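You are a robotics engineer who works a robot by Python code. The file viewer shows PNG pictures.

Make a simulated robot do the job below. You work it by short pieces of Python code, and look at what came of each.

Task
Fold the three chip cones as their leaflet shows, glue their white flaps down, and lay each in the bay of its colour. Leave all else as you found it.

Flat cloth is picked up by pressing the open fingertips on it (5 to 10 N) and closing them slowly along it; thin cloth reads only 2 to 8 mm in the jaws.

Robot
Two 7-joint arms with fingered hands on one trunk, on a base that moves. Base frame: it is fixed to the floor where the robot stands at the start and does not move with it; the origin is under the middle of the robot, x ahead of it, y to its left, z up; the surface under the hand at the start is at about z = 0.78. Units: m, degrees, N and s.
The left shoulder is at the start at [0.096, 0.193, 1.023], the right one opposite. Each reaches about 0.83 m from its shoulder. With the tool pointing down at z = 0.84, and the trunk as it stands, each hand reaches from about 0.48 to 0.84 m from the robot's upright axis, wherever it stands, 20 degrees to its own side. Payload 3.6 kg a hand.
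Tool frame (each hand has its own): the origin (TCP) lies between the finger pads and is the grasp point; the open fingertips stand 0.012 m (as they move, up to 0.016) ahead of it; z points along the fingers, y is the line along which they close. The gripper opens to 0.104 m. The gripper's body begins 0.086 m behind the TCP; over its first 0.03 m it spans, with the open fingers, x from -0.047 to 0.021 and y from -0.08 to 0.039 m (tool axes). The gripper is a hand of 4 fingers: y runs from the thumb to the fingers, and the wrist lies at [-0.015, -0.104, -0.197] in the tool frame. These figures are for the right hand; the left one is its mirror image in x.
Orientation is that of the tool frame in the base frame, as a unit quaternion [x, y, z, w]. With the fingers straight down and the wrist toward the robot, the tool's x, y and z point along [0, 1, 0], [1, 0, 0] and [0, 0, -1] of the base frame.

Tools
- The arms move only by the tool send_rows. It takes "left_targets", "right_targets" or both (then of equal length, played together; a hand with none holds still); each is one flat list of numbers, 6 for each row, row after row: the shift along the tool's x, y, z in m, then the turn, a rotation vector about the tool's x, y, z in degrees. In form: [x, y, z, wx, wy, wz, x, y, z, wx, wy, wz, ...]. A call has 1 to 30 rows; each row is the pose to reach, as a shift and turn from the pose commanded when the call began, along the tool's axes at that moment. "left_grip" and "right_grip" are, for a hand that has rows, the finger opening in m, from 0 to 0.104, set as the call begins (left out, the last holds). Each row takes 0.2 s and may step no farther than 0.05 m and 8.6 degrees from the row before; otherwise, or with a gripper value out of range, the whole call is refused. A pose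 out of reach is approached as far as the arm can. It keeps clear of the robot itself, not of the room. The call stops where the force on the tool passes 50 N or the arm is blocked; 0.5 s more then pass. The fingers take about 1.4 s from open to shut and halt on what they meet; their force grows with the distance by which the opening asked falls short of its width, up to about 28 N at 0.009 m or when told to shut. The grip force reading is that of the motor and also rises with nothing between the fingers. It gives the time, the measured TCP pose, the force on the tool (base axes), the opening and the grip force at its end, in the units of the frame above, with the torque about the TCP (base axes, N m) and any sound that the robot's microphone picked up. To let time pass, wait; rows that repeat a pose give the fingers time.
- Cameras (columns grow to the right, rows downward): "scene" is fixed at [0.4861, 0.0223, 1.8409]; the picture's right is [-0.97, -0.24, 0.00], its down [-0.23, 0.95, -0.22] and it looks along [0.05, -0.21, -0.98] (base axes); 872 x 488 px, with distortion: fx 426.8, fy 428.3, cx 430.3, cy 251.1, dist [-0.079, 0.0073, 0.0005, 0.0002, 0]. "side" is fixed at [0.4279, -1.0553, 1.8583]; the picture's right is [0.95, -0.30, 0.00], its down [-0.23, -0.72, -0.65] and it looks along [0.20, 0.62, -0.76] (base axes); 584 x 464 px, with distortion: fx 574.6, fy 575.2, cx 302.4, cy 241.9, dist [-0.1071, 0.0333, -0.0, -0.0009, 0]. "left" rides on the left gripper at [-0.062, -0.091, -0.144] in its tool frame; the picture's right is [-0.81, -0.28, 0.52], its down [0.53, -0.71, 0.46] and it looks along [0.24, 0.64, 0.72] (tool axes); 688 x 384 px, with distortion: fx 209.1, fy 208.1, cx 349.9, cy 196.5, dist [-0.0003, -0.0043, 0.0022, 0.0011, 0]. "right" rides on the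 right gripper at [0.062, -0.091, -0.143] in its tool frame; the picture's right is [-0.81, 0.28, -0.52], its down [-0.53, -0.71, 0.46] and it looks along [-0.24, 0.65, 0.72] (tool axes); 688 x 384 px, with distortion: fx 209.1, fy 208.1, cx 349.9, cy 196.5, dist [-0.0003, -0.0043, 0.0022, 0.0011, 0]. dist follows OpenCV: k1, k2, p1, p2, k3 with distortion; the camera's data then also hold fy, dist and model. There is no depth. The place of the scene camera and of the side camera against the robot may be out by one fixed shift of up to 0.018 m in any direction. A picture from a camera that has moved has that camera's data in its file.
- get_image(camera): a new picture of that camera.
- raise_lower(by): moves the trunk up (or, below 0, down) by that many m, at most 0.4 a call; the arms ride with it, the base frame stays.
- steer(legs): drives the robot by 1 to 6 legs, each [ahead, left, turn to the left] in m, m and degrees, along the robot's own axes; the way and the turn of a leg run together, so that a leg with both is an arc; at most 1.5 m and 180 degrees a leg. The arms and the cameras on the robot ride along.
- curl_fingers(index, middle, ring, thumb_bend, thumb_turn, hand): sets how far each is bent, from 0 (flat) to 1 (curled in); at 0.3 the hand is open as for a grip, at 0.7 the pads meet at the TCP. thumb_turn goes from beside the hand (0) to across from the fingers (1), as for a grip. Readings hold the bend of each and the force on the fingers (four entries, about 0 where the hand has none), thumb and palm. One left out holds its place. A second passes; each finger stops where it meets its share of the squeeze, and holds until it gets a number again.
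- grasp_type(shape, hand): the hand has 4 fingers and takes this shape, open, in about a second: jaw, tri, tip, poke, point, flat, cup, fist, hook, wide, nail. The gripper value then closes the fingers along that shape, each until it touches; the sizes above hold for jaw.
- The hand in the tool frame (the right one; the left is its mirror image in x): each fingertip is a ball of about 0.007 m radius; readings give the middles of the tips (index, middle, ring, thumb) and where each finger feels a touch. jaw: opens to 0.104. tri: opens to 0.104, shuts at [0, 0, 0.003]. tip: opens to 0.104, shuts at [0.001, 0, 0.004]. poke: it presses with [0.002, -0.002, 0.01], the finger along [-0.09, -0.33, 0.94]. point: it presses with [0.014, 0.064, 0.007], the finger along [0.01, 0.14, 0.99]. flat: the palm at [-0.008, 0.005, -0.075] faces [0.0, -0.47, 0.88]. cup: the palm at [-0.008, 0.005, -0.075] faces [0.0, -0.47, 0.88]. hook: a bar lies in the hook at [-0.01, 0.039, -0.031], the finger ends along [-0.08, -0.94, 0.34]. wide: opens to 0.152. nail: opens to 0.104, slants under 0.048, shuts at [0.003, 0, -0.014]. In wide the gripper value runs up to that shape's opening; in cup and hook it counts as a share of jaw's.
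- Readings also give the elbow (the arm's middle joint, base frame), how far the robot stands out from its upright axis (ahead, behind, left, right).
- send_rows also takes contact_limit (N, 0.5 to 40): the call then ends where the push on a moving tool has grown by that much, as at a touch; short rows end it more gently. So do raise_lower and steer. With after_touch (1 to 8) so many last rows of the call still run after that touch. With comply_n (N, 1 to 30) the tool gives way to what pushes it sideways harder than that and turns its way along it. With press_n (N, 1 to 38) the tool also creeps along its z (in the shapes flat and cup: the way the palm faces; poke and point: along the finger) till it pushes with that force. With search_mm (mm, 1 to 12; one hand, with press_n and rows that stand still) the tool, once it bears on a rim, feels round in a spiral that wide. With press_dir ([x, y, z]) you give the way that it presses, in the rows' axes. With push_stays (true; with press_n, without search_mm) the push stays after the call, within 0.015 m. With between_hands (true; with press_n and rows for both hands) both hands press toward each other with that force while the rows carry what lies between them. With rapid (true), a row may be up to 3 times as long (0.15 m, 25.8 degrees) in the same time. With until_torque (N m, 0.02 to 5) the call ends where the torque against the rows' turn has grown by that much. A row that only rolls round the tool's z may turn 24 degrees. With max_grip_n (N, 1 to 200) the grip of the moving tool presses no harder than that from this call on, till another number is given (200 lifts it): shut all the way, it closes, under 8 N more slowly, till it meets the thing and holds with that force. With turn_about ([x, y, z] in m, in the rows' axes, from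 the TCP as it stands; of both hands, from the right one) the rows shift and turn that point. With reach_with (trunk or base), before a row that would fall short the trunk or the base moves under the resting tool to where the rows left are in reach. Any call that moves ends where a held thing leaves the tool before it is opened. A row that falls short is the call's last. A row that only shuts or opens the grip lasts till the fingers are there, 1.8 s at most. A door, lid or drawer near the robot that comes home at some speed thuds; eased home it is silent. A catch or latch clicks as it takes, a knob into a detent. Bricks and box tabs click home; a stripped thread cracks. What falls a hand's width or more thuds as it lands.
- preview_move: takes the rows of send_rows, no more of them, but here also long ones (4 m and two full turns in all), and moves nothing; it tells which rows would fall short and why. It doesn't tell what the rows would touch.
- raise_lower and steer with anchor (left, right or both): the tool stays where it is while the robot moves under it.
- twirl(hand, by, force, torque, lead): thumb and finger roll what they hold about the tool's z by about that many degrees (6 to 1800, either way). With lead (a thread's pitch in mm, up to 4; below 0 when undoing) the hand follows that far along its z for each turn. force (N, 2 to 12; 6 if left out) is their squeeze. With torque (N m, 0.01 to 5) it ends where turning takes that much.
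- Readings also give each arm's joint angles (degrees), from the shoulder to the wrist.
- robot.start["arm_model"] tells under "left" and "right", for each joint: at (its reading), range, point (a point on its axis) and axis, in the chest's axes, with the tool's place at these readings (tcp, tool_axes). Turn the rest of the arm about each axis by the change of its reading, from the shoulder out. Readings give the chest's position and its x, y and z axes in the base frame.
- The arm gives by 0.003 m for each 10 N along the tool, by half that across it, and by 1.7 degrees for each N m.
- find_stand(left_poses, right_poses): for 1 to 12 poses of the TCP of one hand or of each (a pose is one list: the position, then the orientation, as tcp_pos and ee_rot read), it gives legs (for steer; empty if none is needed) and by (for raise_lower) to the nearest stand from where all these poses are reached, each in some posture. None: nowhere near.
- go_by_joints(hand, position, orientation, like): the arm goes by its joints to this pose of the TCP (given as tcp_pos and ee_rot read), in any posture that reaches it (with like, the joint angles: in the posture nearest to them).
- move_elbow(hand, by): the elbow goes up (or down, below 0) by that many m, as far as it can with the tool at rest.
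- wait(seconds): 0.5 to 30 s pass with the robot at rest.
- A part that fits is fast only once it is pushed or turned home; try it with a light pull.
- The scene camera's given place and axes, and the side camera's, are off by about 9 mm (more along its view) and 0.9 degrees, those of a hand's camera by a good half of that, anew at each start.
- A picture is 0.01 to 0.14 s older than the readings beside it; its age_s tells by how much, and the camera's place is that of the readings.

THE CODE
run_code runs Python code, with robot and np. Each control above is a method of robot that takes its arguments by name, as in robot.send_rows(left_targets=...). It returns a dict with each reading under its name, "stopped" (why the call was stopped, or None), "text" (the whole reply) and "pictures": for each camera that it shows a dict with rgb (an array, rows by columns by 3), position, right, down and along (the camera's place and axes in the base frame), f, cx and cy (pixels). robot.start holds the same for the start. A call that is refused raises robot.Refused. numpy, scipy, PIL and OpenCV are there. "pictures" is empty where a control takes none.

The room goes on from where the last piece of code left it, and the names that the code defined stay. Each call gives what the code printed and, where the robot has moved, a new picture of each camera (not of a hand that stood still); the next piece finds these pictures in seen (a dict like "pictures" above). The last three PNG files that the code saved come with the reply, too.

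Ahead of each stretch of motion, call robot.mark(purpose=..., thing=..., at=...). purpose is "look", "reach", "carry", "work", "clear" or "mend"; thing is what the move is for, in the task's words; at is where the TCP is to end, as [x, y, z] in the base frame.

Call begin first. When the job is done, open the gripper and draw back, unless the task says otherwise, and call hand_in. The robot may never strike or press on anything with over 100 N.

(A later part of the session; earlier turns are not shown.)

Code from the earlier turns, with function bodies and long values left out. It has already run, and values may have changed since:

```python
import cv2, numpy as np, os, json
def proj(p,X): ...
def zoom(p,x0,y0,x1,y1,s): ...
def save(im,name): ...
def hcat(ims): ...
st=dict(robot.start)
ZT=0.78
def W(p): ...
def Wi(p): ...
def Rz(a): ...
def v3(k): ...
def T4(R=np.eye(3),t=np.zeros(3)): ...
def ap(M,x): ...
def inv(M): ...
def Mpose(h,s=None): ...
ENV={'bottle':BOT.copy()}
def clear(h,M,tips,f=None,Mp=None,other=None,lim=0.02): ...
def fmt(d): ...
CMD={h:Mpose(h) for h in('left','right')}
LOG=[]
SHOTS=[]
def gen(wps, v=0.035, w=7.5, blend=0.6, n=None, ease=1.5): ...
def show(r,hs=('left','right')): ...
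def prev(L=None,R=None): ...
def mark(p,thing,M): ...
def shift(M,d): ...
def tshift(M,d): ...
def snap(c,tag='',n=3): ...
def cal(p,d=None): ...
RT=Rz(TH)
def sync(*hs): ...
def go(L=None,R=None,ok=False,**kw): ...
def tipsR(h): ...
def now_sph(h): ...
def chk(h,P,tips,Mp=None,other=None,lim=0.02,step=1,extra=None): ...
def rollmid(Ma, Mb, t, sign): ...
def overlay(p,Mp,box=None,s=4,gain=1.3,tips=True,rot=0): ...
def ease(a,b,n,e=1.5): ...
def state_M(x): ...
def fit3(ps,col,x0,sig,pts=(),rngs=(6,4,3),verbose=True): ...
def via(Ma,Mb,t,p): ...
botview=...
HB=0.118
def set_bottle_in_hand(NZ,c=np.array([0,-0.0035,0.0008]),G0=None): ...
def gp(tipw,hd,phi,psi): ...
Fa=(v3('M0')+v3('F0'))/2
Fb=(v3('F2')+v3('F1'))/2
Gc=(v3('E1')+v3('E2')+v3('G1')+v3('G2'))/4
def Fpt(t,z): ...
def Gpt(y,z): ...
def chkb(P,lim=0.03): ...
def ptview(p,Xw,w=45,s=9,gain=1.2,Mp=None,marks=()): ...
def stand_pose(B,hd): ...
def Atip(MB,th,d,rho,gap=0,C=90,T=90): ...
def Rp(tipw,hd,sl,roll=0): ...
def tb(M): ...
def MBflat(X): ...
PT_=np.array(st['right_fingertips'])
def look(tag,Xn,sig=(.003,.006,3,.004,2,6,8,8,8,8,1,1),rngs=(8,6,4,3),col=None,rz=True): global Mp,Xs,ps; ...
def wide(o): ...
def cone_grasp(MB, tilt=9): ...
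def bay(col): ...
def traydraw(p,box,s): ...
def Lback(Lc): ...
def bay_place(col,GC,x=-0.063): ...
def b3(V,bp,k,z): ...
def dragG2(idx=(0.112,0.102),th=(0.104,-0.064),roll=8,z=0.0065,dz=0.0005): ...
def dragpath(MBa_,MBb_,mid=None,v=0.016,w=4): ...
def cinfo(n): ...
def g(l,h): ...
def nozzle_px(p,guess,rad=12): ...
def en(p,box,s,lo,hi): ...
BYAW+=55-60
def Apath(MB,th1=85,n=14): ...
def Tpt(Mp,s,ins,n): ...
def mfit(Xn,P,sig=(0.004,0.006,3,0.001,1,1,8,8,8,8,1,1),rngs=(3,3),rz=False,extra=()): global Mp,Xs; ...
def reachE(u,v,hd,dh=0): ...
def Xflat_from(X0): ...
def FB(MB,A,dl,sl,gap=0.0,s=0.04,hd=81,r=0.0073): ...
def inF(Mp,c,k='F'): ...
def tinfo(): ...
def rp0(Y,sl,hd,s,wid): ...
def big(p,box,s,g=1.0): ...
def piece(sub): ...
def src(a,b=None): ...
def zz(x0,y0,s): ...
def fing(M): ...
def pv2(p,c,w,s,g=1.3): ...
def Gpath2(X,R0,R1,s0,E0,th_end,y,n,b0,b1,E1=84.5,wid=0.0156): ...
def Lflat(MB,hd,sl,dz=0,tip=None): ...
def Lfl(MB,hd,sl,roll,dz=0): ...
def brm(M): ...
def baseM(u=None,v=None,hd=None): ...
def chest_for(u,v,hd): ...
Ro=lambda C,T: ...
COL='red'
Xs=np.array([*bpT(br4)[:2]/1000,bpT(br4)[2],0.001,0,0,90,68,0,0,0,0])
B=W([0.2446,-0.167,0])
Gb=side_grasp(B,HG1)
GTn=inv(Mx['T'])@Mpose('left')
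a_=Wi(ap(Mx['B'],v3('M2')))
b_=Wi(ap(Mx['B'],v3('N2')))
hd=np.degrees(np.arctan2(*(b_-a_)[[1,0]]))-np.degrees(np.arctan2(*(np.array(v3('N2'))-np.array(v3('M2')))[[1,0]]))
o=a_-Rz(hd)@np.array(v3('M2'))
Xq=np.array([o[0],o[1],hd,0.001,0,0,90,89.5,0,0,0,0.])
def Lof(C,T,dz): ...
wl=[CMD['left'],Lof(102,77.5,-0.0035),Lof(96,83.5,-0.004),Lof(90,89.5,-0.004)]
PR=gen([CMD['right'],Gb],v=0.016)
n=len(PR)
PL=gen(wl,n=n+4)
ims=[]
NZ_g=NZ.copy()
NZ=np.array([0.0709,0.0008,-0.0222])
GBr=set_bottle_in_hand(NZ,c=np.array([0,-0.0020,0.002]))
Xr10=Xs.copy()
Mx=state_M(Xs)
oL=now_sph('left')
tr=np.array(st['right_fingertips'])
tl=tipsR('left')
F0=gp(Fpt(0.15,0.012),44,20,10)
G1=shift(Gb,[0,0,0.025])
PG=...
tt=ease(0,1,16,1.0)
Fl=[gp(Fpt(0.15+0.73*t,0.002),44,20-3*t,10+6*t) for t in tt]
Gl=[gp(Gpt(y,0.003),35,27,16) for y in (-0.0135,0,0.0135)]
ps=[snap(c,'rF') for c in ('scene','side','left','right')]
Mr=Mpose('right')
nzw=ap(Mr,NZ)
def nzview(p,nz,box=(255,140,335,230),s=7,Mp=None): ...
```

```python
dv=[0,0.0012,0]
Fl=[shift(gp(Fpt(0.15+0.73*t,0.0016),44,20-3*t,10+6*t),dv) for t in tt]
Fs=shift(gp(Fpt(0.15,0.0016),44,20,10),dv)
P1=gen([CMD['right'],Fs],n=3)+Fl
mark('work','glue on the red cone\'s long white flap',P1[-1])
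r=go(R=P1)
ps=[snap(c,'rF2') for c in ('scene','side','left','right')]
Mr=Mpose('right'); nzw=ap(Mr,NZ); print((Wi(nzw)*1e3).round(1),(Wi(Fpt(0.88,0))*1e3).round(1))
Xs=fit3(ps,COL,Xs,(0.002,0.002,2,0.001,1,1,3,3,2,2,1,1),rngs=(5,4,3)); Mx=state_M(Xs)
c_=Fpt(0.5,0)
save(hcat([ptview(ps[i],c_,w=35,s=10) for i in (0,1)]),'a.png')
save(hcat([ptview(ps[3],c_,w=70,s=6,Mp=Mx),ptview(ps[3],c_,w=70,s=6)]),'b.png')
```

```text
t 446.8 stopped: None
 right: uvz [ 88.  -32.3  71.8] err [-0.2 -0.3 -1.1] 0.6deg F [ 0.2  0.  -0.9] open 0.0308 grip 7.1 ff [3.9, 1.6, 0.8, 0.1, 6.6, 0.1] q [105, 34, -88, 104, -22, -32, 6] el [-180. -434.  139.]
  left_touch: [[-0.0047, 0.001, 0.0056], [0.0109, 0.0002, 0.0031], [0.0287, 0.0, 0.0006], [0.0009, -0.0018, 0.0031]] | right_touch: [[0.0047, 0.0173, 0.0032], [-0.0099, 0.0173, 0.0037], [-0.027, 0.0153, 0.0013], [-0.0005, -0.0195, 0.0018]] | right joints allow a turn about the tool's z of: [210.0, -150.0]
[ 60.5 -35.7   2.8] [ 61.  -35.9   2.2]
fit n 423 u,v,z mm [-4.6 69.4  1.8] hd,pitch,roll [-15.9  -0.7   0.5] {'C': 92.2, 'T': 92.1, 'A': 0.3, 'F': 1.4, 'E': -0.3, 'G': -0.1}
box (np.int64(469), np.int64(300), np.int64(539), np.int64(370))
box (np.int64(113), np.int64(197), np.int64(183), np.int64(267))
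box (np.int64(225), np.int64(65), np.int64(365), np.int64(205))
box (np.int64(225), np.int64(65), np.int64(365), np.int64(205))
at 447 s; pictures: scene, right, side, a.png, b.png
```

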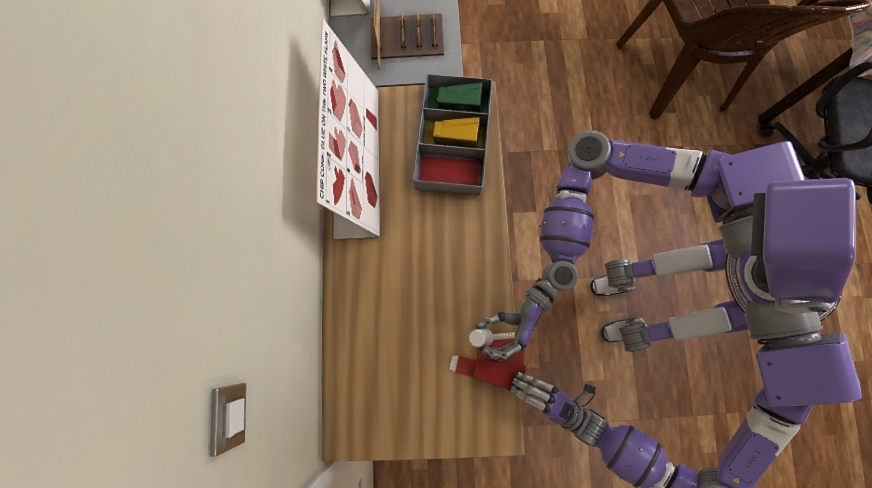

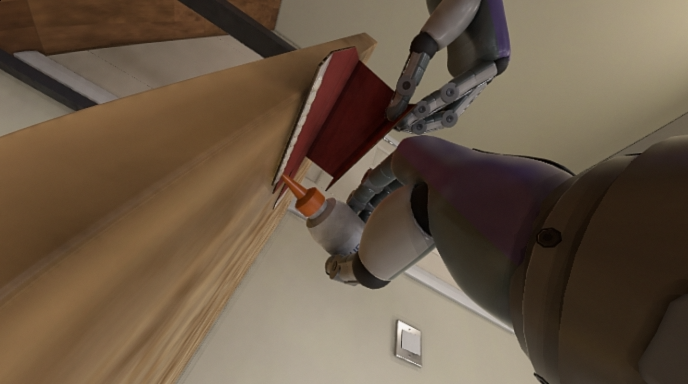

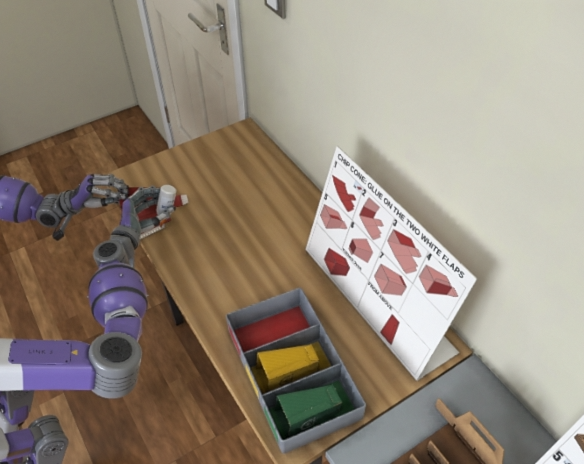

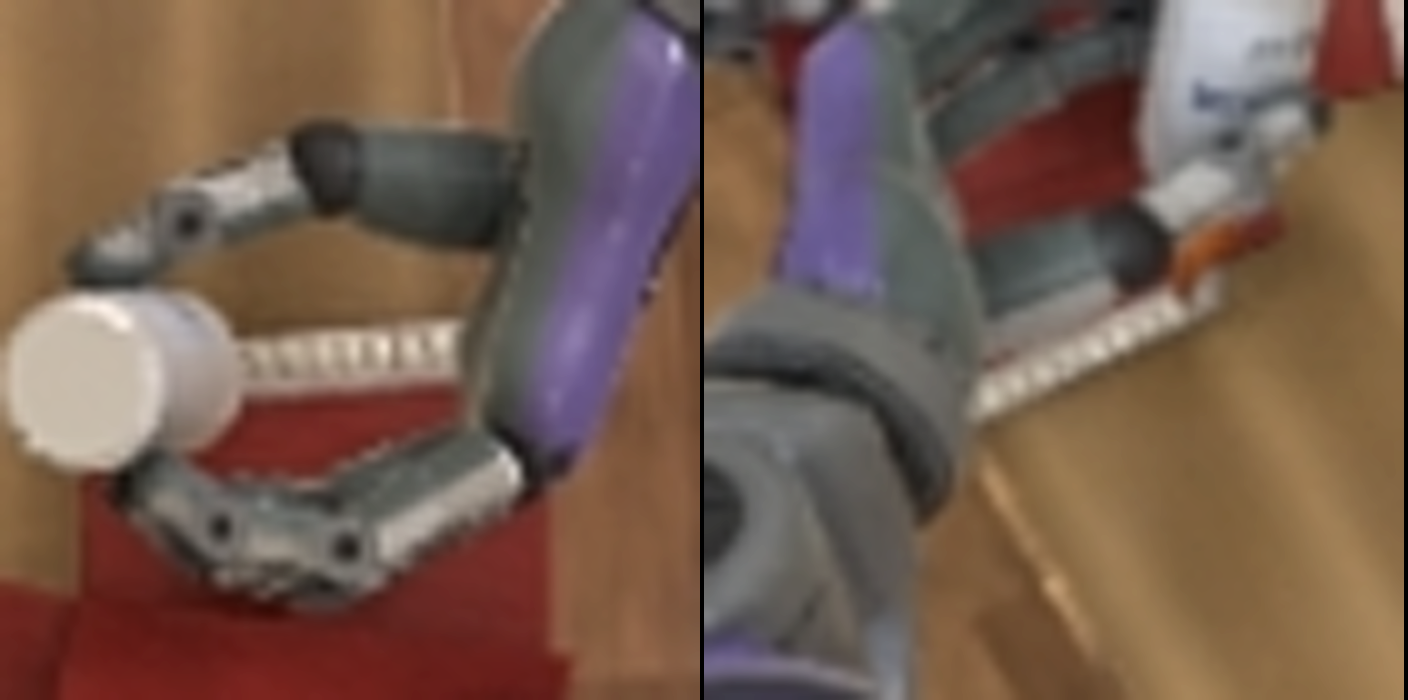

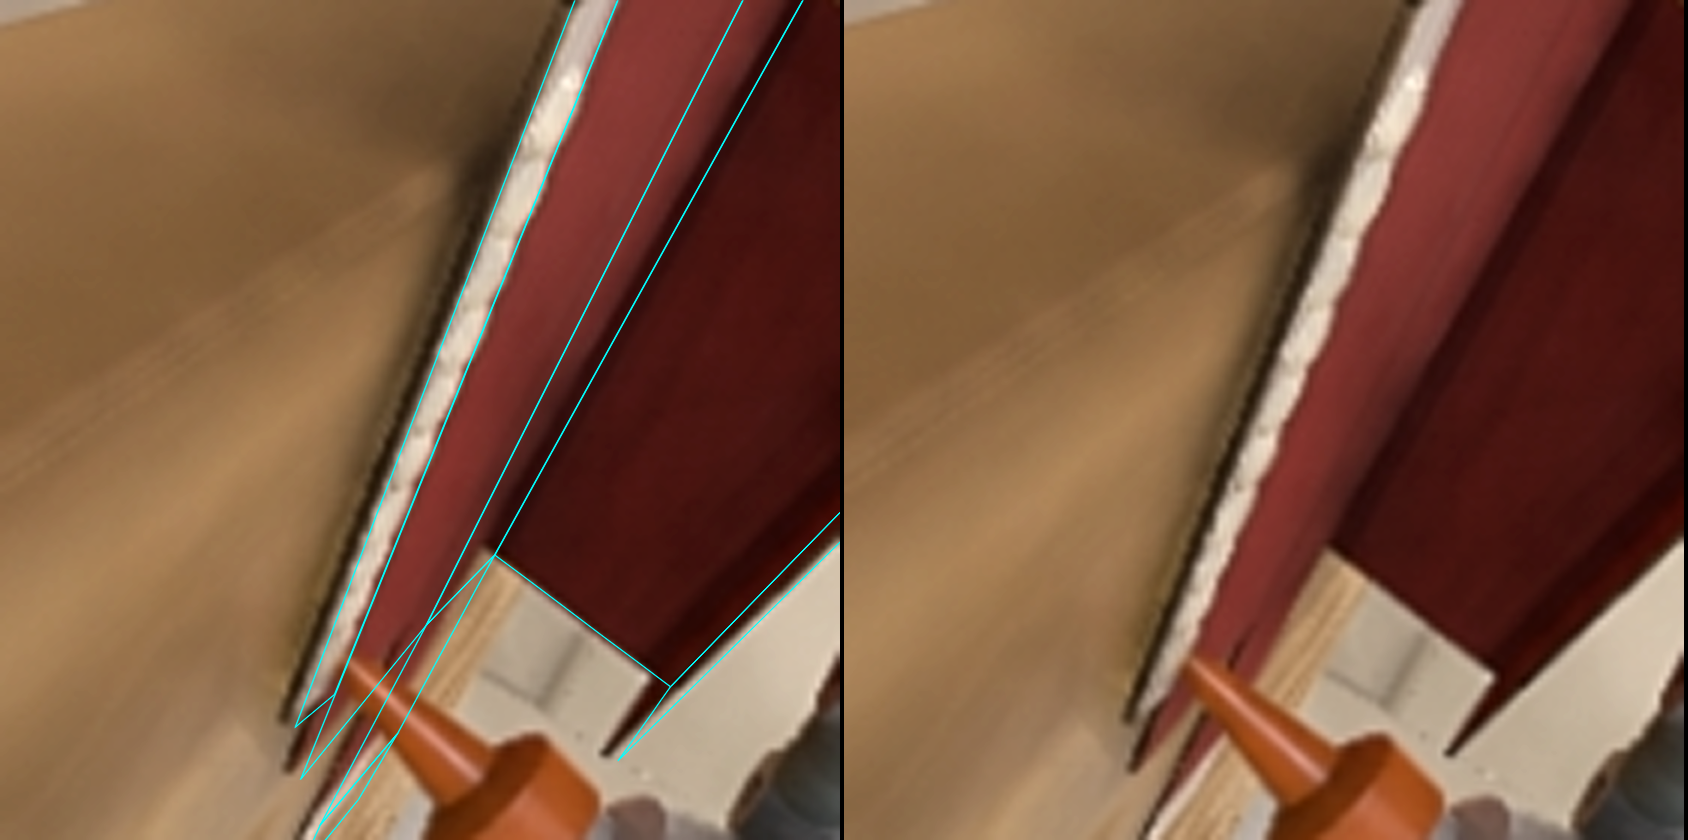

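```python
Xs=Xr10.copy(); Mx=state_M(Xs)
def Gq(y,z): return shift(gp(ap(Mx['G'],Gc+[-0.001,y,z]),35,27,16),[0,0.0008,0])
Fe=CMD['right']; Gs=Gq(-0.0135,0.0027); G0=shift(Gs,[0,0,0.010])
P2=gen([Fe,shift(Fe,[0,0,0.015]),via(Fe,G0,0.55,(Wi(Fe[:3,3])*0.35+Wi(G0[:3,3])*0.65+[0.012,-0.018,0.014])),G0,Gs],v=0.02,w=6)
Gl=[Gs]*2+[Gq(y,0.0027) for y in ease(-0.0135,0.0135,8,1.0)]+[Gq(0.0135,0.0027)]*2
P2=P2+Gl
print(len(P2)); chk('right',P2,tr,Mp=Mx,other=oL,lim=0.03); chkb(P2)
w=min(min(v[0] for v in clear('right',M,tr,Mp=Mx,other=oL,lim=1).values()) for M in P2); assert w>8
mark('work',"glue on the red cone's small white flap",P2[-1])
r=go(R=P2)
pr=snap('right','rG',n=6); psc=snap('scene','rG',n=6); psd=snap('side','rG',n=6)
Mr=Mpose('right'); nzw=ap(Mr,NZ); print('nozzle in G',(ap(inv(Mx['G']),nzw)*1e3).round(1))
c_=Gpt(0,0)
save(hcat([ptview(pr,c_,w=35,s=10),ptview(psc,c_,w=18,s=19),]),'b.png'); save(hcat([ptview(pr,c_,w=35,s=10,Mp=Mx),ptview(psd,c_,w=18,s=19)]),'a.png')
```

```text
21
right 21 rows margin 33 maxstep 5 (array([106.,  34., -88., 104., -21., -33.,   7.]), array([118.,  10., -96.,  65.,   3., -24.,   0.]))
    T:13(palm@13) C:13(palm@13) table:29(cam@8) F:28(cam@18)
    bottle table:17(b@8)
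t 451.2 stopped: None
 right: uvz [195.   42.5  65.6] err [ 1.  -0.6 -2.4] 0.5deg F [ 0.   0.  -0.2] open 0.0322 grip 6.9 ff [4.0, 1.9, 0.7, 0.2, 6.6, 0.0] q [119, 10, -97, 65, 4, -24, 1] el [-144. -304.  192.]
  left_mean force: [-0.14, 0.38, 2.62] | left_touch: [[-0.01, -0.0006, 0.0035], [0.0108, 0.0002, 0.0029], [0.0288, 0.0, 0.001], [-0.0015, -0.002, 0.0046]] | right_mean force: [-0.04, 0.15, -0.56] | right_touch: [[0.0049, 0.0167, 0.0019], [-0.0105, 0.0178, 0.004], [-0.0262, 0.0144, 0.0015], [0.0002, -0.0208, 0.0034]] | right joints allow a turn about the tool's z of: [40.0, -30.0]
nozzle in G [167.3  13.    0.6]
box (np.int64(234), np.int64(145), np.int64(304), np.int64(215))
box (np.int64(435), np.int64(344), np.int64(471), np.int64(380))
box (np.int64(234), np.int64(145), np.int64(304), np.int64(215))
box (np.int64(166), np.int64(181), np.int64(202), np.int64(217))
at 451 s; pictures: scene, right, side, b.png, a.png
```

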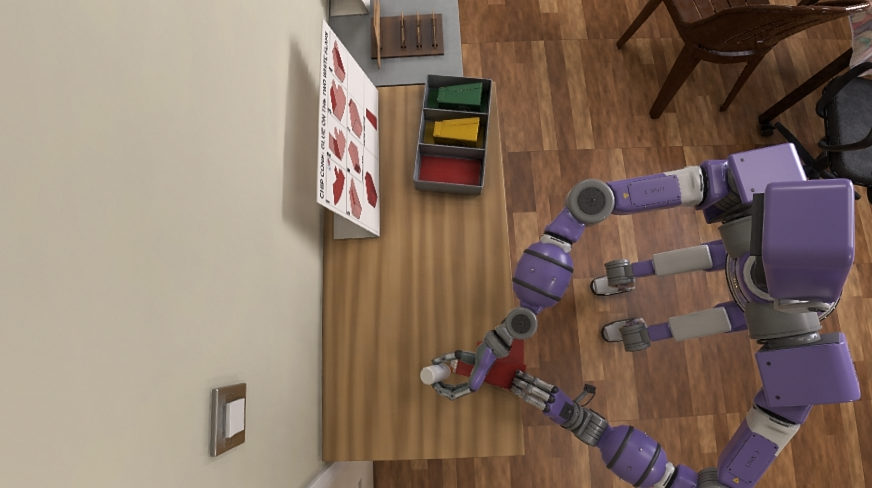

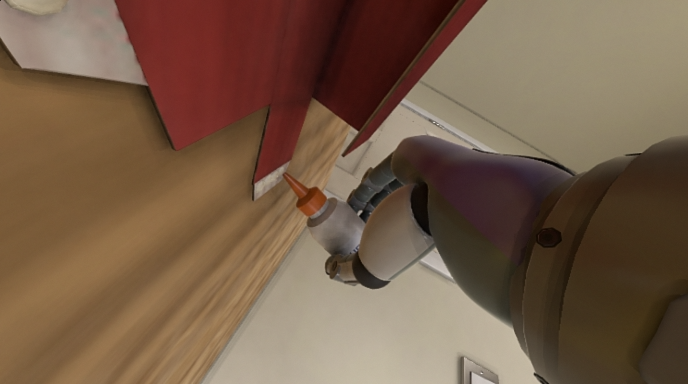

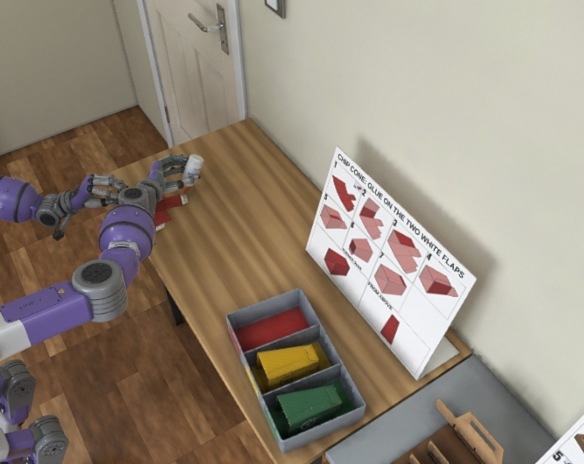

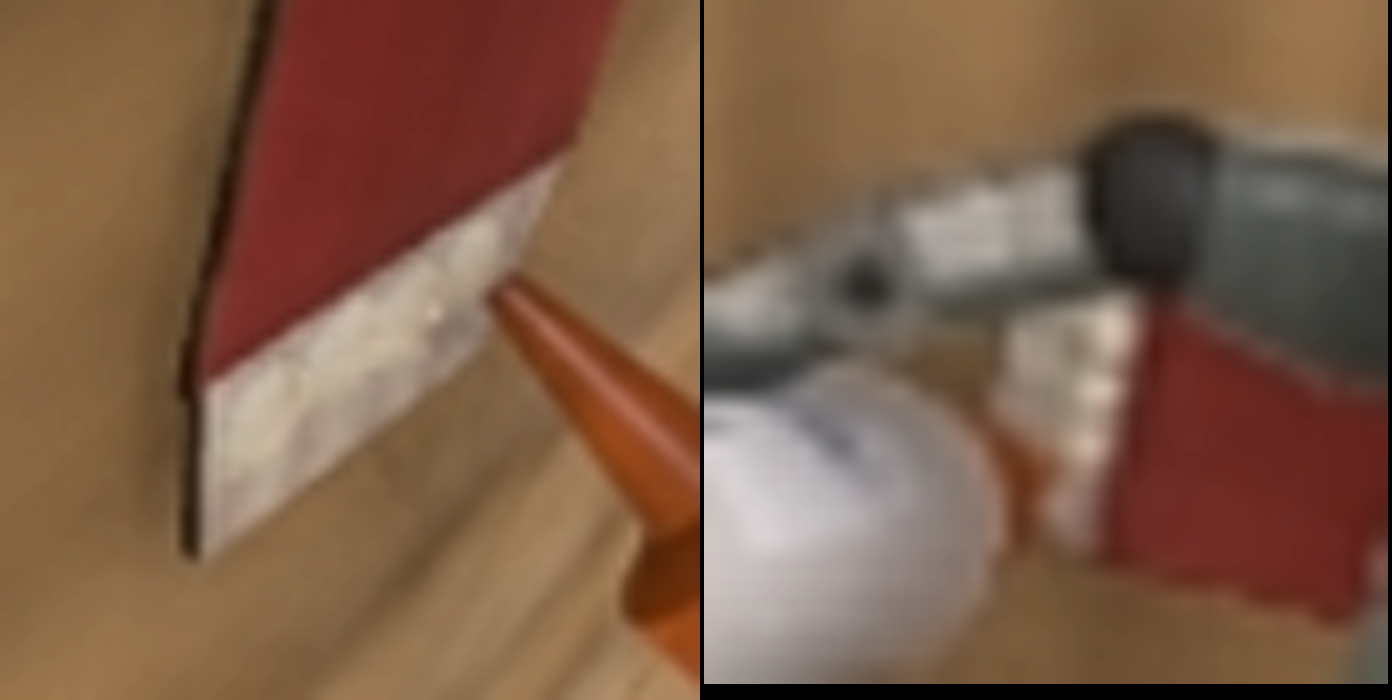

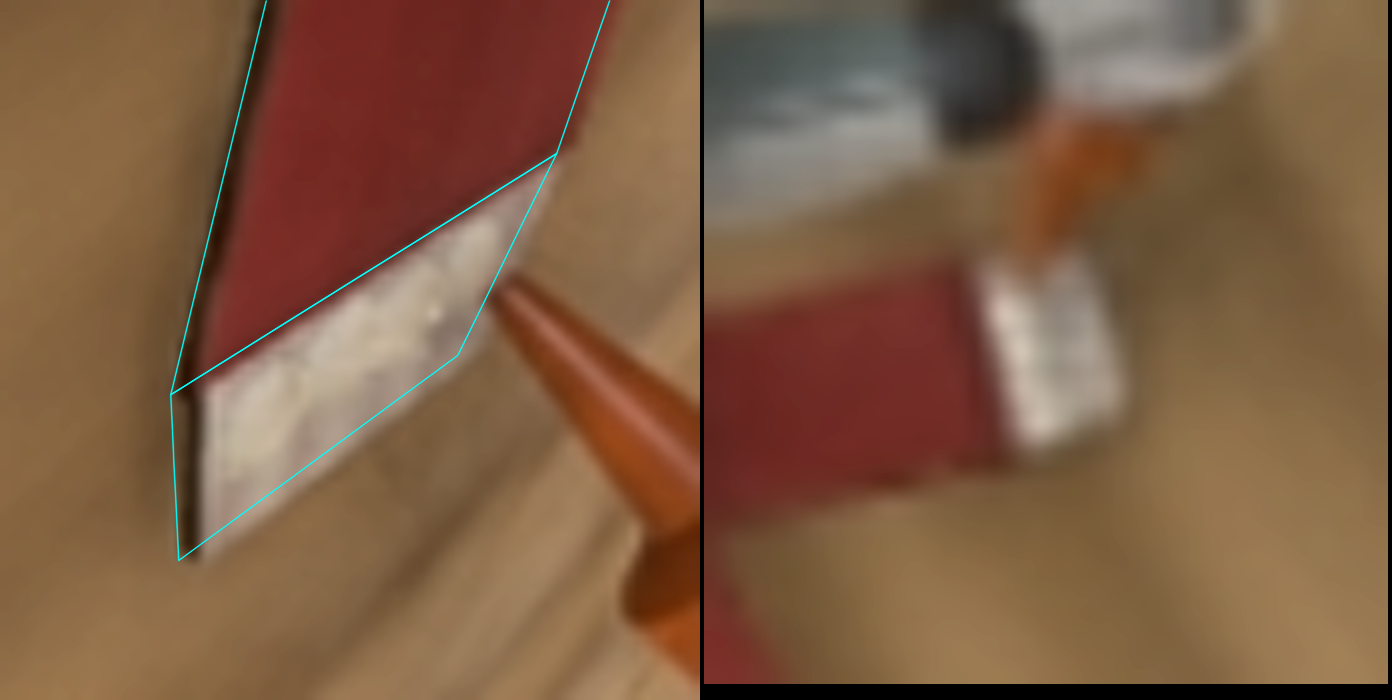

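```python
def en2(p,box,s):
    z=zoom(p,*box,s).astype(float); g=z[...,2]; lo,hi=np.percentile(g[g>100],[3,99.5]); return np.clip((z-lo+15)/(hi-lo+30)*255,0,255).astype(np.uint8)
save(hcat([en2(SHOTS[57],(245,155,300,205),13),en2(pr,(245,155,300,205),13)]),'a.png')
B2=W([0.245,-0.165,0]); HS=58
Rc=CMD['right']; S0=stand_pose(B2,HS); S1_=shift(S0,[0,0,0.006])
U1=shift(Rc,[0.012,-0.006,0.022])
Ra,Rb=rollmid(U1,S1_,0.25,1),rollmid(U1,S1_,0.65,1)
PU=gen([Rc,U1,T4(Ra,W([0.218,-0.02,0.11])),T4(Rb,W([0.238,-0.112,0.098])),shift(S0,[0,0,0.022]),S1_],v=0.03,w=8.3)
print(len(PU)); chk('right',PU,tr,Mp=Mx,other=oL,lim=0.03); chkb(PU)
print([(Wi(ap(m,NZ))*1e3).round(0).tolist() for m in PU[::2]],tb(S0)); prev(R=PU);
```

```text
24
right 24 rows margin 33 maxstep 6 (array([119.,  10., -96.,  65.,   5., -24.,  -1.]), array([ 81.,  16., -21.,  68.,  26., -30.,  78.]))
    C:25(palm@0) T:25(palm@0) table:17(ring7@23)
    bottle table:-3(b@23)
[[162.0, 34.0, 12.0], [167.0, 28.0, 35.0], [165.0, 23.0, 51.0], [166.0, 15.0, 69.0], [169.0, 4.0, 86.0], [176.0, -11.0, 102.0], [185.0, -31.0, 118.0], [196.0, -54.0, 132.0], [209.0, -79.0, 141.0], [221.0, -107.0, 146.0], [234.0, -137.0, 145.0], [245.0, -165.0, 133.0]] [ 245.7 -167.6   43.8]
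preview: every row is in reach
right fingertips at the last pose, as now bent (base frame): [[0.614, -0.098, 0.834], [0.613, -0.103, 0.819], [0.609, -0.112, 0.805], [0.567, -0.087, 0.827]]
at 451 s; pictures: scene, side, a.png
```

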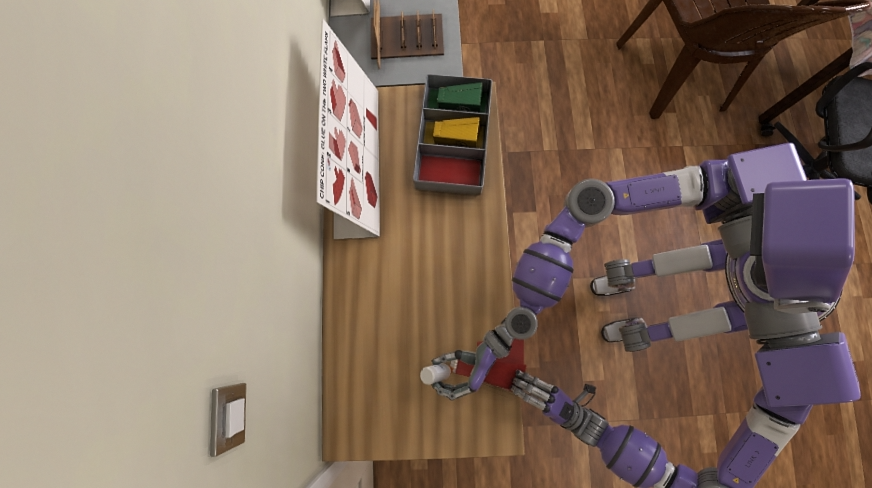

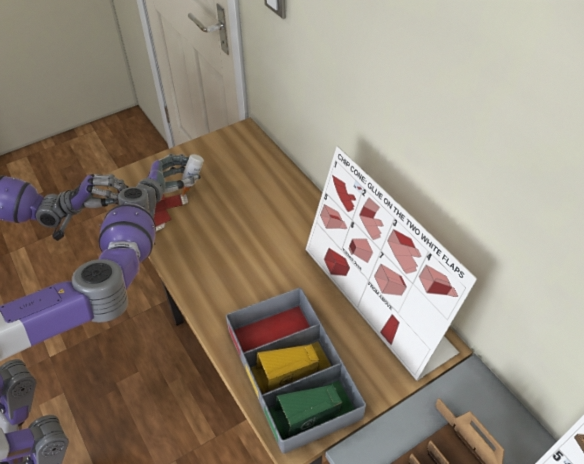

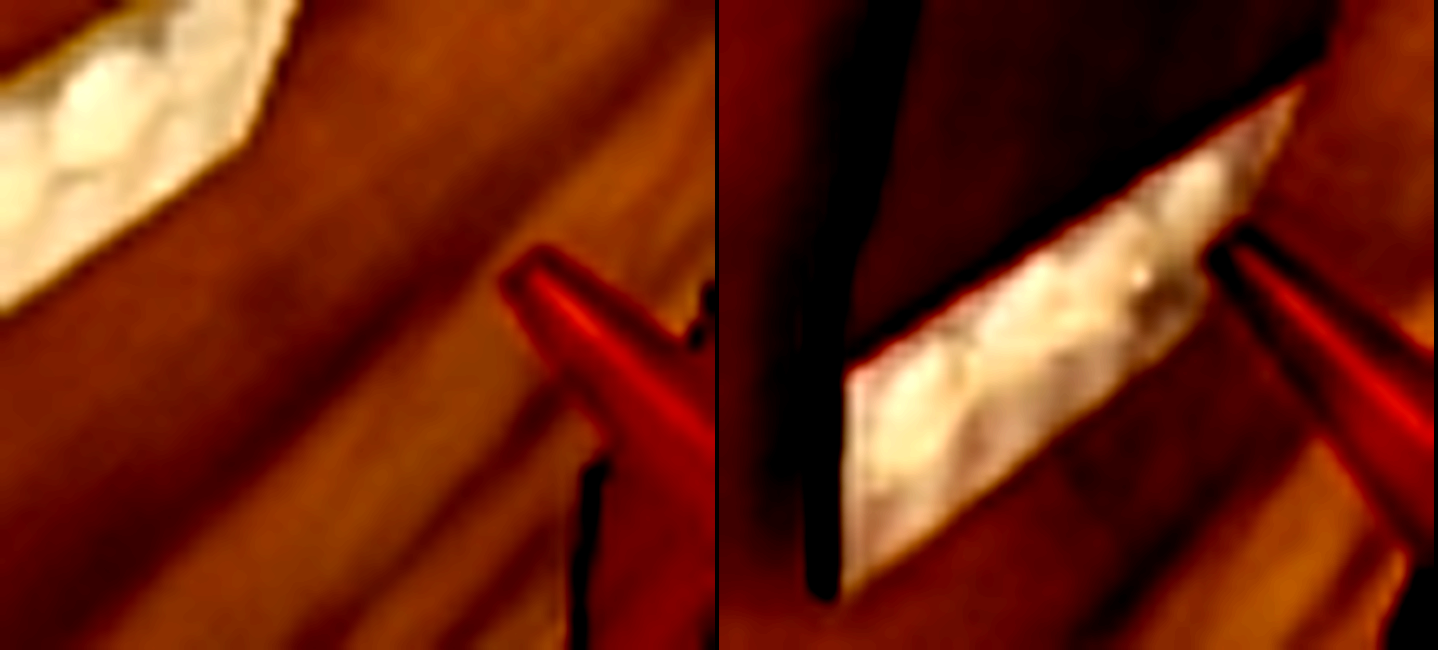

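```python
import inspect
print(tb(CMD['right']) if isinstance(CMD,dict) else CMD)
print(len(PU), tb(PU[-1]), tb(S0), tb(S1_))
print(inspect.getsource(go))
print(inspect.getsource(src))
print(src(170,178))
```

```text
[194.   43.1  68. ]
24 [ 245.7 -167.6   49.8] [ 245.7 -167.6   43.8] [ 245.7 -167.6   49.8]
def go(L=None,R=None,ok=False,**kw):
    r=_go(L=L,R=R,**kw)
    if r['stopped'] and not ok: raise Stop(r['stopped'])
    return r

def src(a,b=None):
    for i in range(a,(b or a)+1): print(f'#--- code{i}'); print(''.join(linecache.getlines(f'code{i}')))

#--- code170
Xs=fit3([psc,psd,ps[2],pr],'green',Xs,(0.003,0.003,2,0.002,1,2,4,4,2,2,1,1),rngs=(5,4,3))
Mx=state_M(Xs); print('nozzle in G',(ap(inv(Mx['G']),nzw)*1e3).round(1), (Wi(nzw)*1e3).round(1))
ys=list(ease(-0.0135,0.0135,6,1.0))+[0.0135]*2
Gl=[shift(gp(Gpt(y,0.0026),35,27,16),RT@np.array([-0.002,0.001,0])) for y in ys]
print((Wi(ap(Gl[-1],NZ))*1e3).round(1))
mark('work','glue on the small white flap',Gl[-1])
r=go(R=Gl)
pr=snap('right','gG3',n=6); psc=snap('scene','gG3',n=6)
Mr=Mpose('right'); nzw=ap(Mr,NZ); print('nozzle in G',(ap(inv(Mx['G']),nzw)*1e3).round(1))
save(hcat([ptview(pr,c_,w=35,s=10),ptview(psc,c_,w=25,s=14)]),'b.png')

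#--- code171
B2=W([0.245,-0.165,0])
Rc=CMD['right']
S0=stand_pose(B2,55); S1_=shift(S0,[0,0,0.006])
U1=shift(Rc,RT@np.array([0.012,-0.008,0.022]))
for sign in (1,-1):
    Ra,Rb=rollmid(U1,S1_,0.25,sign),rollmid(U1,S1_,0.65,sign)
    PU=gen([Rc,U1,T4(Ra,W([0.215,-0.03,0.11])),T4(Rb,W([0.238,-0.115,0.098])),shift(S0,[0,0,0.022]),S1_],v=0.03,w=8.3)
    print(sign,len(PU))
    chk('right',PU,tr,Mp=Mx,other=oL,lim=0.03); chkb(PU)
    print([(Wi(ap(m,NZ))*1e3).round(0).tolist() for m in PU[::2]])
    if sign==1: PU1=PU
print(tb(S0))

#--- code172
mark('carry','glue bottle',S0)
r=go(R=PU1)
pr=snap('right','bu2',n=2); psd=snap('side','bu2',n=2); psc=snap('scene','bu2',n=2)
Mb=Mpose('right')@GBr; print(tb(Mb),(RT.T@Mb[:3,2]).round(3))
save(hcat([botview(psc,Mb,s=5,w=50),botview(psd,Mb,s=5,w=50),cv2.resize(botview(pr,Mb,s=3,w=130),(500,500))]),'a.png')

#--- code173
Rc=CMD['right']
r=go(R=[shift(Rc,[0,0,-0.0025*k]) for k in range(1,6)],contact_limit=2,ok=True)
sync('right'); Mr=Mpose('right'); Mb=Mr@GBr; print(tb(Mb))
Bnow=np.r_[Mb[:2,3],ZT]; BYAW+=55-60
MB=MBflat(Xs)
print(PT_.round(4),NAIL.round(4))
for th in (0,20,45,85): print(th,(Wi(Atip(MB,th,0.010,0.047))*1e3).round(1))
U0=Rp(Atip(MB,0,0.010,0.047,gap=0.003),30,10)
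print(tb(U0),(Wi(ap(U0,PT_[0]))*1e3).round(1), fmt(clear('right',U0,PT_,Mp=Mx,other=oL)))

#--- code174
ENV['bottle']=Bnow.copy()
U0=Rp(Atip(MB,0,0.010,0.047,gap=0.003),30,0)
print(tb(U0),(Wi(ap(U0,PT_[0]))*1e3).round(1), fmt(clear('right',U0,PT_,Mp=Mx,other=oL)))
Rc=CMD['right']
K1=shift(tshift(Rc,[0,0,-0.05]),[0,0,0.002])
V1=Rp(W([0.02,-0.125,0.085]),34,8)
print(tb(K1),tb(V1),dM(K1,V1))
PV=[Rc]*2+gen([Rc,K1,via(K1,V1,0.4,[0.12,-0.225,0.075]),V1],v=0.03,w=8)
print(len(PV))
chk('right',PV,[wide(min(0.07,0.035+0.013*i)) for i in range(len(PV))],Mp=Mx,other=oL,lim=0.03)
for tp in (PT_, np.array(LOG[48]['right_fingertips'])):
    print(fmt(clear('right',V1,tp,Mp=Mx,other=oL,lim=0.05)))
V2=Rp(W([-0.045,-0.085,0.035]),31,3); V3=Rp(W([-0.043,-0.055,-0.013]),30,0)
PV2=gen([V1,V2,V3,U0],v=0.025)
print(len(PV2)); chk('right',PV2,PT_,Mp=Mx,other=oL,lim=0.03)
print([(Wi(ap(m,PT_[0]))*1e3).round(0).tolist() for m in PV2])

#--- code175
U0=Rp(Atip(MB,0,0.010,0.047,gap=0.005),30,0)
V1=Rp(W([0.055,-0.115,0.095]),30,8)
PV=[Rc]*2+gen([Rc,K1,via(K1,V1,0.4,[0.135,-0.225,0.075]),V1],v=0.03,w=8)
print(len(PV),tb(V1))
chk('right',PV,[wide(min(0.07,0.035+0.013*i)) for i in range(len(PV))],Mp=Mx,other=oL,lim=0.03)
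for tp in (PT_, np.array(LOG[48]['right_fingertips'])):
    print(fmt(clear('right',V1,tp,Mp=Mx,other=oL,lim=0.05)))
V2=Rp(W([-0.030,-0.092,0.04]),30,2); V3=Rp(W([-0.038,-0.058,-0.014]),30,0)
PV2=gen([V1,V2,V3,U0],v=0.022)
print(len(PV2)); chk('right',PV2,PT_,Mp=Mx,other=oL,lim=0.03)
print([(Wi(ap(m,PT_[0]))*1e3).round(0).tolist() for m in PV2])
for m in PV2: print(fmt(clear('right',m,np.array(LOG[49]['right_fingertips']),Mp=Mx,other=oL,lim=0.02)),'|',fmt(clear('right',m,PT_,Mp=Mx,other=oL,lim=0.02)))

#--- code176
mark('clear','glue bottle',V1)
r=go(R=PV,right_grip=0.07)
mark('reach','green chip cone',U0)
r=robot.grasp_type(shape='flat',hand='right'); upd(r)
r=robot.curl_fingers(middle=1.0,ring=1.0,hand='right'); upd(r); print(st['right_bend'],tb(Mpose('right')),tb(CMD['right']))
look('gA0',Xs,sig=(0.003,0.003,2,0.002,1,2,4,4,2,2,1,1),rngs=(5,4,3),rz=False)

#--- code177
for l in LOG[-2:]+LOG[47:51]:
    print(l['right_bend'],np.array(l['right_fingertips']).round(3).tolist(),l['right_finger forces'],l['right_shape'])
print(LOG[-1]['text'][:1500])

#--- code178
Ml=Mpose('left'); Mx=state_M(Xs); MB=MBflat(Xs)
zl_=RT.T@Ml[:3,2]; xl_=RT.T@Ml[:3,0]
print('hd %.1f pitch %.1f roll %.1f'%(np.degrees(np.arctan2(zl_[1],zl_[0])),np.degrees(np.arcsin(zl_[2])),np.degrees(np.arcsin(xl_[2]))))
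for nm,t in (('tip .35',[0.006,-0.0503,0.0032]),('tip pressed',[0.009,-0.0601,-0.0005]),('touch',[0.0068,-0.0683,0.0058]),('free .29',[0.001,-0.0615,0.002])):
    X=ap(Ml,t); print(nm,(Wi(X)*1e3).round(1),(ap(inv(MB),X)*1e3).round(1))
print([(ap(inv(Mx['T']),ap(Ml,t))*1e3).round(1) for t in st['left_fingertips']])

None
at 451 s; pictures: none, as the robot has not moved
```

```python
PU[-1]=shift(S0,[0,0,0.008])
chkb(PU)
mark('carry','glue bottle',S0)
r=go(R=PU)
pr=snap('right','rbu2',n=2); psd=snap('side','rbu2',n=2); psc=snap('scene','rbu2',n=2)
Mb=Mpose('right')@GBr; print(tb(Mb),(RT.T@Mb[:3,2]).round(3))
save(hcat([botview(psc,Mb,s=5,w=50),botview(psd,Mb,s=5,w=50),cv2.resize(botview(pr,Mb,s=3,w=130),(500,500))]),'a.png')
```

```text
bottle table:-1(b@23)
t 456.7 stopped: None
 right: uvz [ 245.9 -169.2   51.7] err [ 0.2 -1.5 -0.1] 0.9deg F [ 0.6 -0.2 -0.9] open 0.0322 grip 7.4 ff [3.4, 2.2, 0.8, 0.0, 6.8, 0.1] q [81, 16, -20, 69, 25, -31, 77] el [-217. -362.   38.]
  left_touch: [[-0.0034, -0.0011, 0.0044], [0.0103, -0.0012, 0.0034], [0.0278, 0.0, 0.0008], [0.0012, -0.002, 0.0033]] | right_touch: [[0.0061, 0.0171, 0.0012], [-0.011, 0.0169, 0.004], [-0.0264, 0.0155, 0.0005], [-0.0005, -0.02, 0.0018]] | right joints allow a turn about the tool's z of: [90.0, -60.0]
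[ 244.9 -167.1    7.9] [0.008 0.013 1.   ]
at 457 s; pictures: scene, right, side, a.png
```

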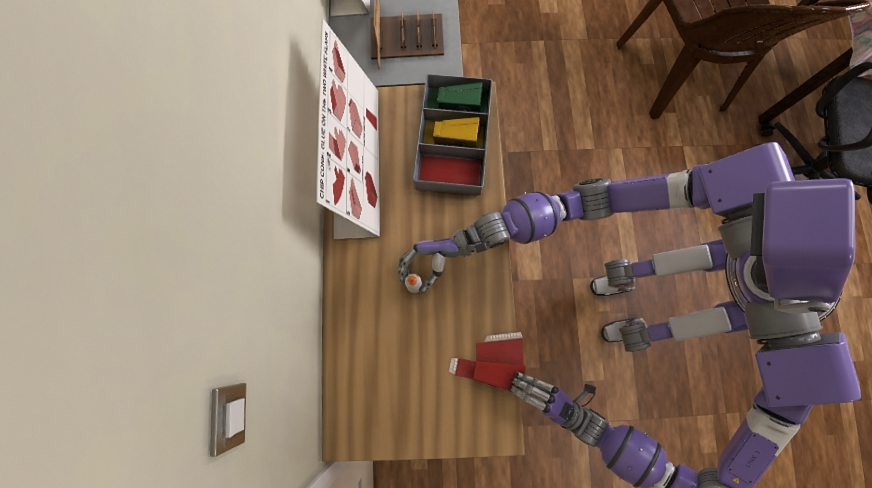

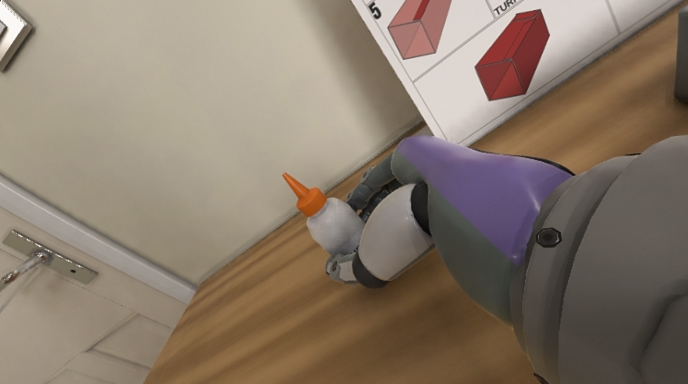

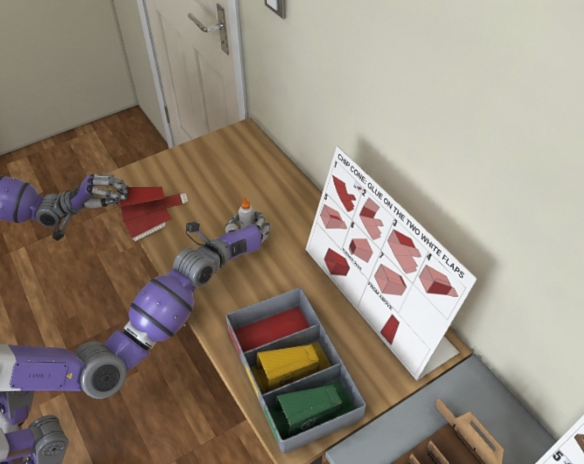

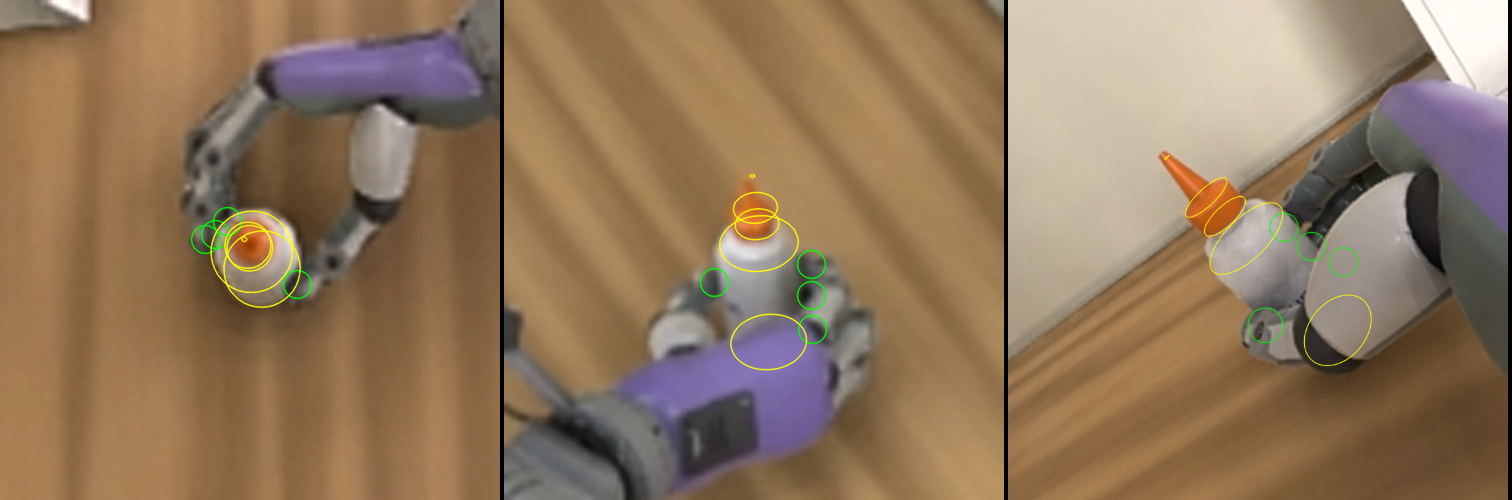

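```python
Rc=CMD['right']
r=go(R=[shift(Rc,[0,0,-0.0025*k]) for k in range(1,7)],contact_limit=2,ok=True)
sync('right'); Mr=Mpose('right'); Mb=Mr@GBr; print(tb(Mb))
Bnow=np.r_[Mb[:2,3],ZT]; BYAW+=58-48; print(BYAW)
ENV['bottle']=Bnow.copy()
MB=MBflat(Xs); Mx=state_M(Xs); oL=now_sph('left')
U0=Rp(Atip(MB,0,0.010,0.047,gap=0.005),30,0)
print(tb(U0),(Wi(ap(U0,PT_[0]))*1e3).round(1), fmt(clear('right',U0,PT_,Mp=Mx,other=oL)))
Rc=CMD['right']
K1=shift(tshift(Rc,[0,0,-0.05]),[0,0,0.002])
V1=Rp(W([0.055,-0.105,0.095]),30,8)
PV=[Rc]*2+gen([Rc,K1,via(K1,V1,0.4,[0.135,-0.225,0.075]),V1],v=0.03,w=8)
print(len(PV),tb(V1))
chk('right',PV,[wide(min(0.07,0.035+0.013*i)) for i in range(len(PV))],Mp=Mx,other=oL,lim=0.03)
for tp in (PT_, np.array(LOG[48]['right_fingertips'])):
    print(fmt(clear('right',V1,tp,Mp=Mx,other=oL,lim=0.05)))
V2=Rp(W([-0.028,-0.074,0.04]),30,2); V3=Rp(W([-0.036,-0.040,-0.014]),30,0)
PV2=gen([V1,V2,V3,U0],v=0.022)
print(len(PV2)); chk('right',PV2,PT_,Mp=Mx,other=oL,lim=0.03)
print([(Wi(ap(m,PT_[0]))*1e3).round(0).tolist() for m in PV2])
for m in PV2: print(fmt(clear('right',m,PT_,Mp=Mx,other=oL,lim=0.02)))
```

```text
t 458.2 stopped: stopped in row 5 (right hand): the force on the tool changed by as much as was asked; the commanded pose now lies on the row's line, as far along as the tool got
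 right: uvz [ 246.2 -170.2   44.9] err [ 0.4 -2.5  8.1] 1.0deg F [-0.1  0.   0.3] open 0.0325 grip 7.3 ff [3.6, 2.1, 0.6, 0.0, 6.6, 0.0] q [80, 15, -20, 68, 25, -30, 77] el [-215. -357.   40.]
  left_touch: [[-0.009, -0.0011, 0.0037], [0.0114, -0.0003, 0.0031], [0.0279, -0.0005, 0.0001], [-0.002, -0.0018, 0.0042]] | right_touch: [[0.0052, 0.0159, 0.0022], [-0.0097, 0.0171, 0.0038], [-0.0263, 0.0155, 0.0008], [0.001, -0.0202, 0.0017]] | right joints allow a turn about the tool's z of: [90.0, -60.0] | stopped in row 5 (right hand): the force on the tool changed by as much as was asked; the commanded pose now lies on the row's line, as far along as the tool got
[ 245.2 -168.2    1.1]
-10.786801661179823
[-65.4 -59.2 -79.5] [ -8.3 -11.9 -12.5] table:1(idx7) A:2(idx5) F:5(idx5)
16 [  -9.6 -156.6   38.9]
right 16 rows margin 16 maxstep 6 (array([ 80.,  16., -21.,  69.,  25., -31.,  77.]), array([ 78.,  44., -43., 128.,  31., -71.,  40.]))
    table:13(ring7@0) bottle:-2(th8@0)


12
right 12 rows margin 7 maxstep 6 (array([ 80.,  46., -47., 129.,  29., -70.,  43.]), array([ 58.,  28., -56., 123., -10., -60.,  49.]))
    F:5(idx5@11) table:1(idx7@11) A:2(idx5@11)
[[50.0, -103.0, 92.0], [34.0, -97.0, 81.0], [19.0, -91.0, 71.0], [3.0, -86.0, 61.0], [-12.0, -79.0, 50.0], [-23.0, -72.0, 37.0], [-30.0, -63.0, 23.0], [-33.0, -54.0, 8.0], [-33.0, -43.0, -7.0], [-26.0, -31.0, -13.0], [-13.0, -17.0, -13.0], [-8.0, -12.0, -12.0]]







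A:18(idx7) F:12(idx7)
A:12(idx7) F:11(idx7)
table:19(idx7) A:9(idx7) F:9(idx7)
table:6(idx7) A:4(idx6) F:6(idx5)
table:1(idx7) A:2(idx5) F:5(idx5)
at 458 s; pictures: scene, right, side
```

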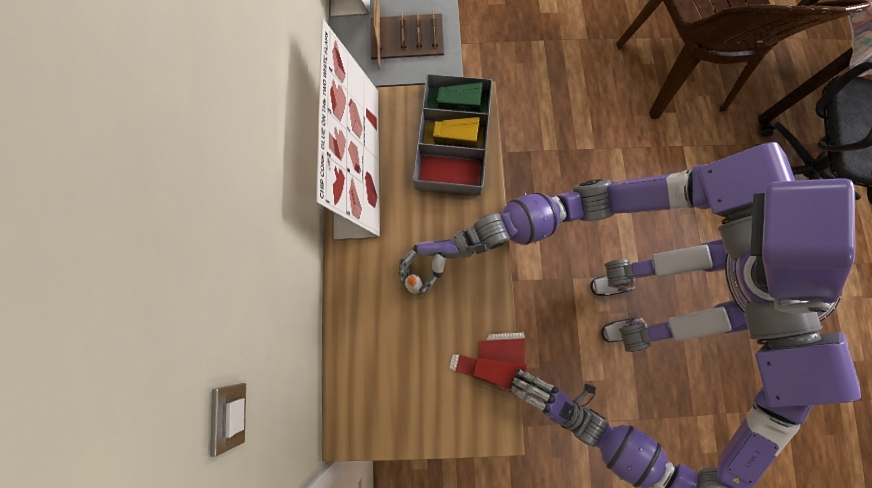

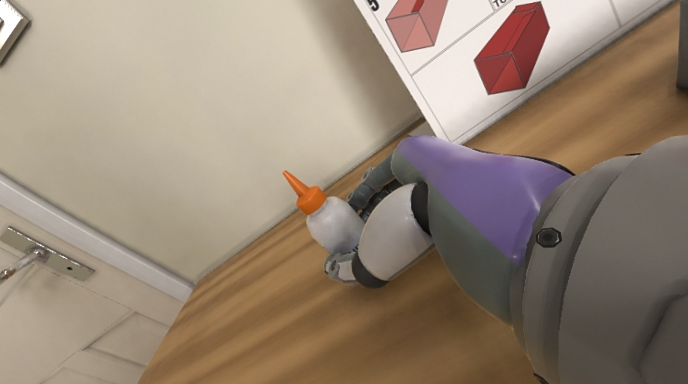

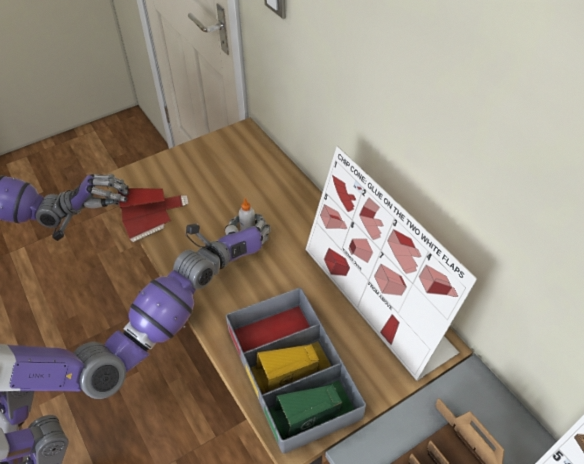

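```python
show(r,('left',)); print(tb(CMD['left']),tb(Mpose('left')))
look('rA00',Xs,sig=(0.003,0.003,3,0.002,1,2,4,4,2,2,1,1),rngs=(8,5,4,3),rz=False)
```

```text
t 458.2 stopped: stopped in row 5 (right hand): the force on the tool changed by as much as was asked; the commanded pose now lies on the row's line, as far along as the tool got
 left: uvz [11.2 59.  61.6] err [1.1 1.  3. ] 0.3deg F [-0.7 -0.1  0.2] open 0.0 grip 18.3 ff [14.5, 2.3, 2.9, 0.0, 19.1, 0.0] q [82, 56, -76, 98, -114, -46, 172] el [-390.  325.  104.]
  left_touch: [[-0.009, -0.0011, 0.0037], [0.0114, -0.0003, 0.0031], [0.0279, -0.0005, 0.0001], [-0.002, -0.0018, 0.0042]] | right_touch: [[0.0052, 0.0159, 0.0022], [-0.0097, 0.0171, 0.0038], [-0.0263, 0.0155, 0.0008], [0.001, -0.0202, 0.0017]] | right joints allow a turn about the tool's z of: [90.0, -60.0] | stopped in row 5 (right hand): the force on the tool changed by as much as was asked; the commanded pose now lies on the row's line, as far along as the tool got
[10.1 57.9 58.6] [11.2 59.  61.6]
fit n 291 u,v,z mm [-5.9 70.7  1.2] hd,pitch,roll [-17.    0.1   0.5] {'C': 95.5, 'T': 89.3, 'A': 1.6, 'F': 0.2, 'E': 0.1, 'G': 0.0}
box (np.int64(438), np.int64(313), np.int64(558), np.int64(433))
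box (np.int64(81), np.int64(142), np.int64(201), np.int64(262))
B {'M1': [-15.2, 39.1, 0.9], 'M2': [4.3, 102.4, 1.5], 'N1': [97.2, 16.8, 0.9], 'N2': [109.2, 56.9, 1.3]}
T {'M3': [7.8, 93.4, 66.4], 'M4': [-11.4, 31.8, 59.0], 'N3': [111.3, 51.1, 43.6], 'N4': [99.4, 12.2, 38.9]}
A {'M0': [-21.5, -29.4, 2.2], 'N0': [92.8, -27.3, 1.7]}
F {'F0': [-17.8, -43.7, 2.5], 'F1': [66.1, -42.4, 2.2]}
G {'G1': [157.2, 4.1, 1.0], 'G2': [166.3, 33.6, 1.3]}
at 458 s; pictures: a.png, b.png
```

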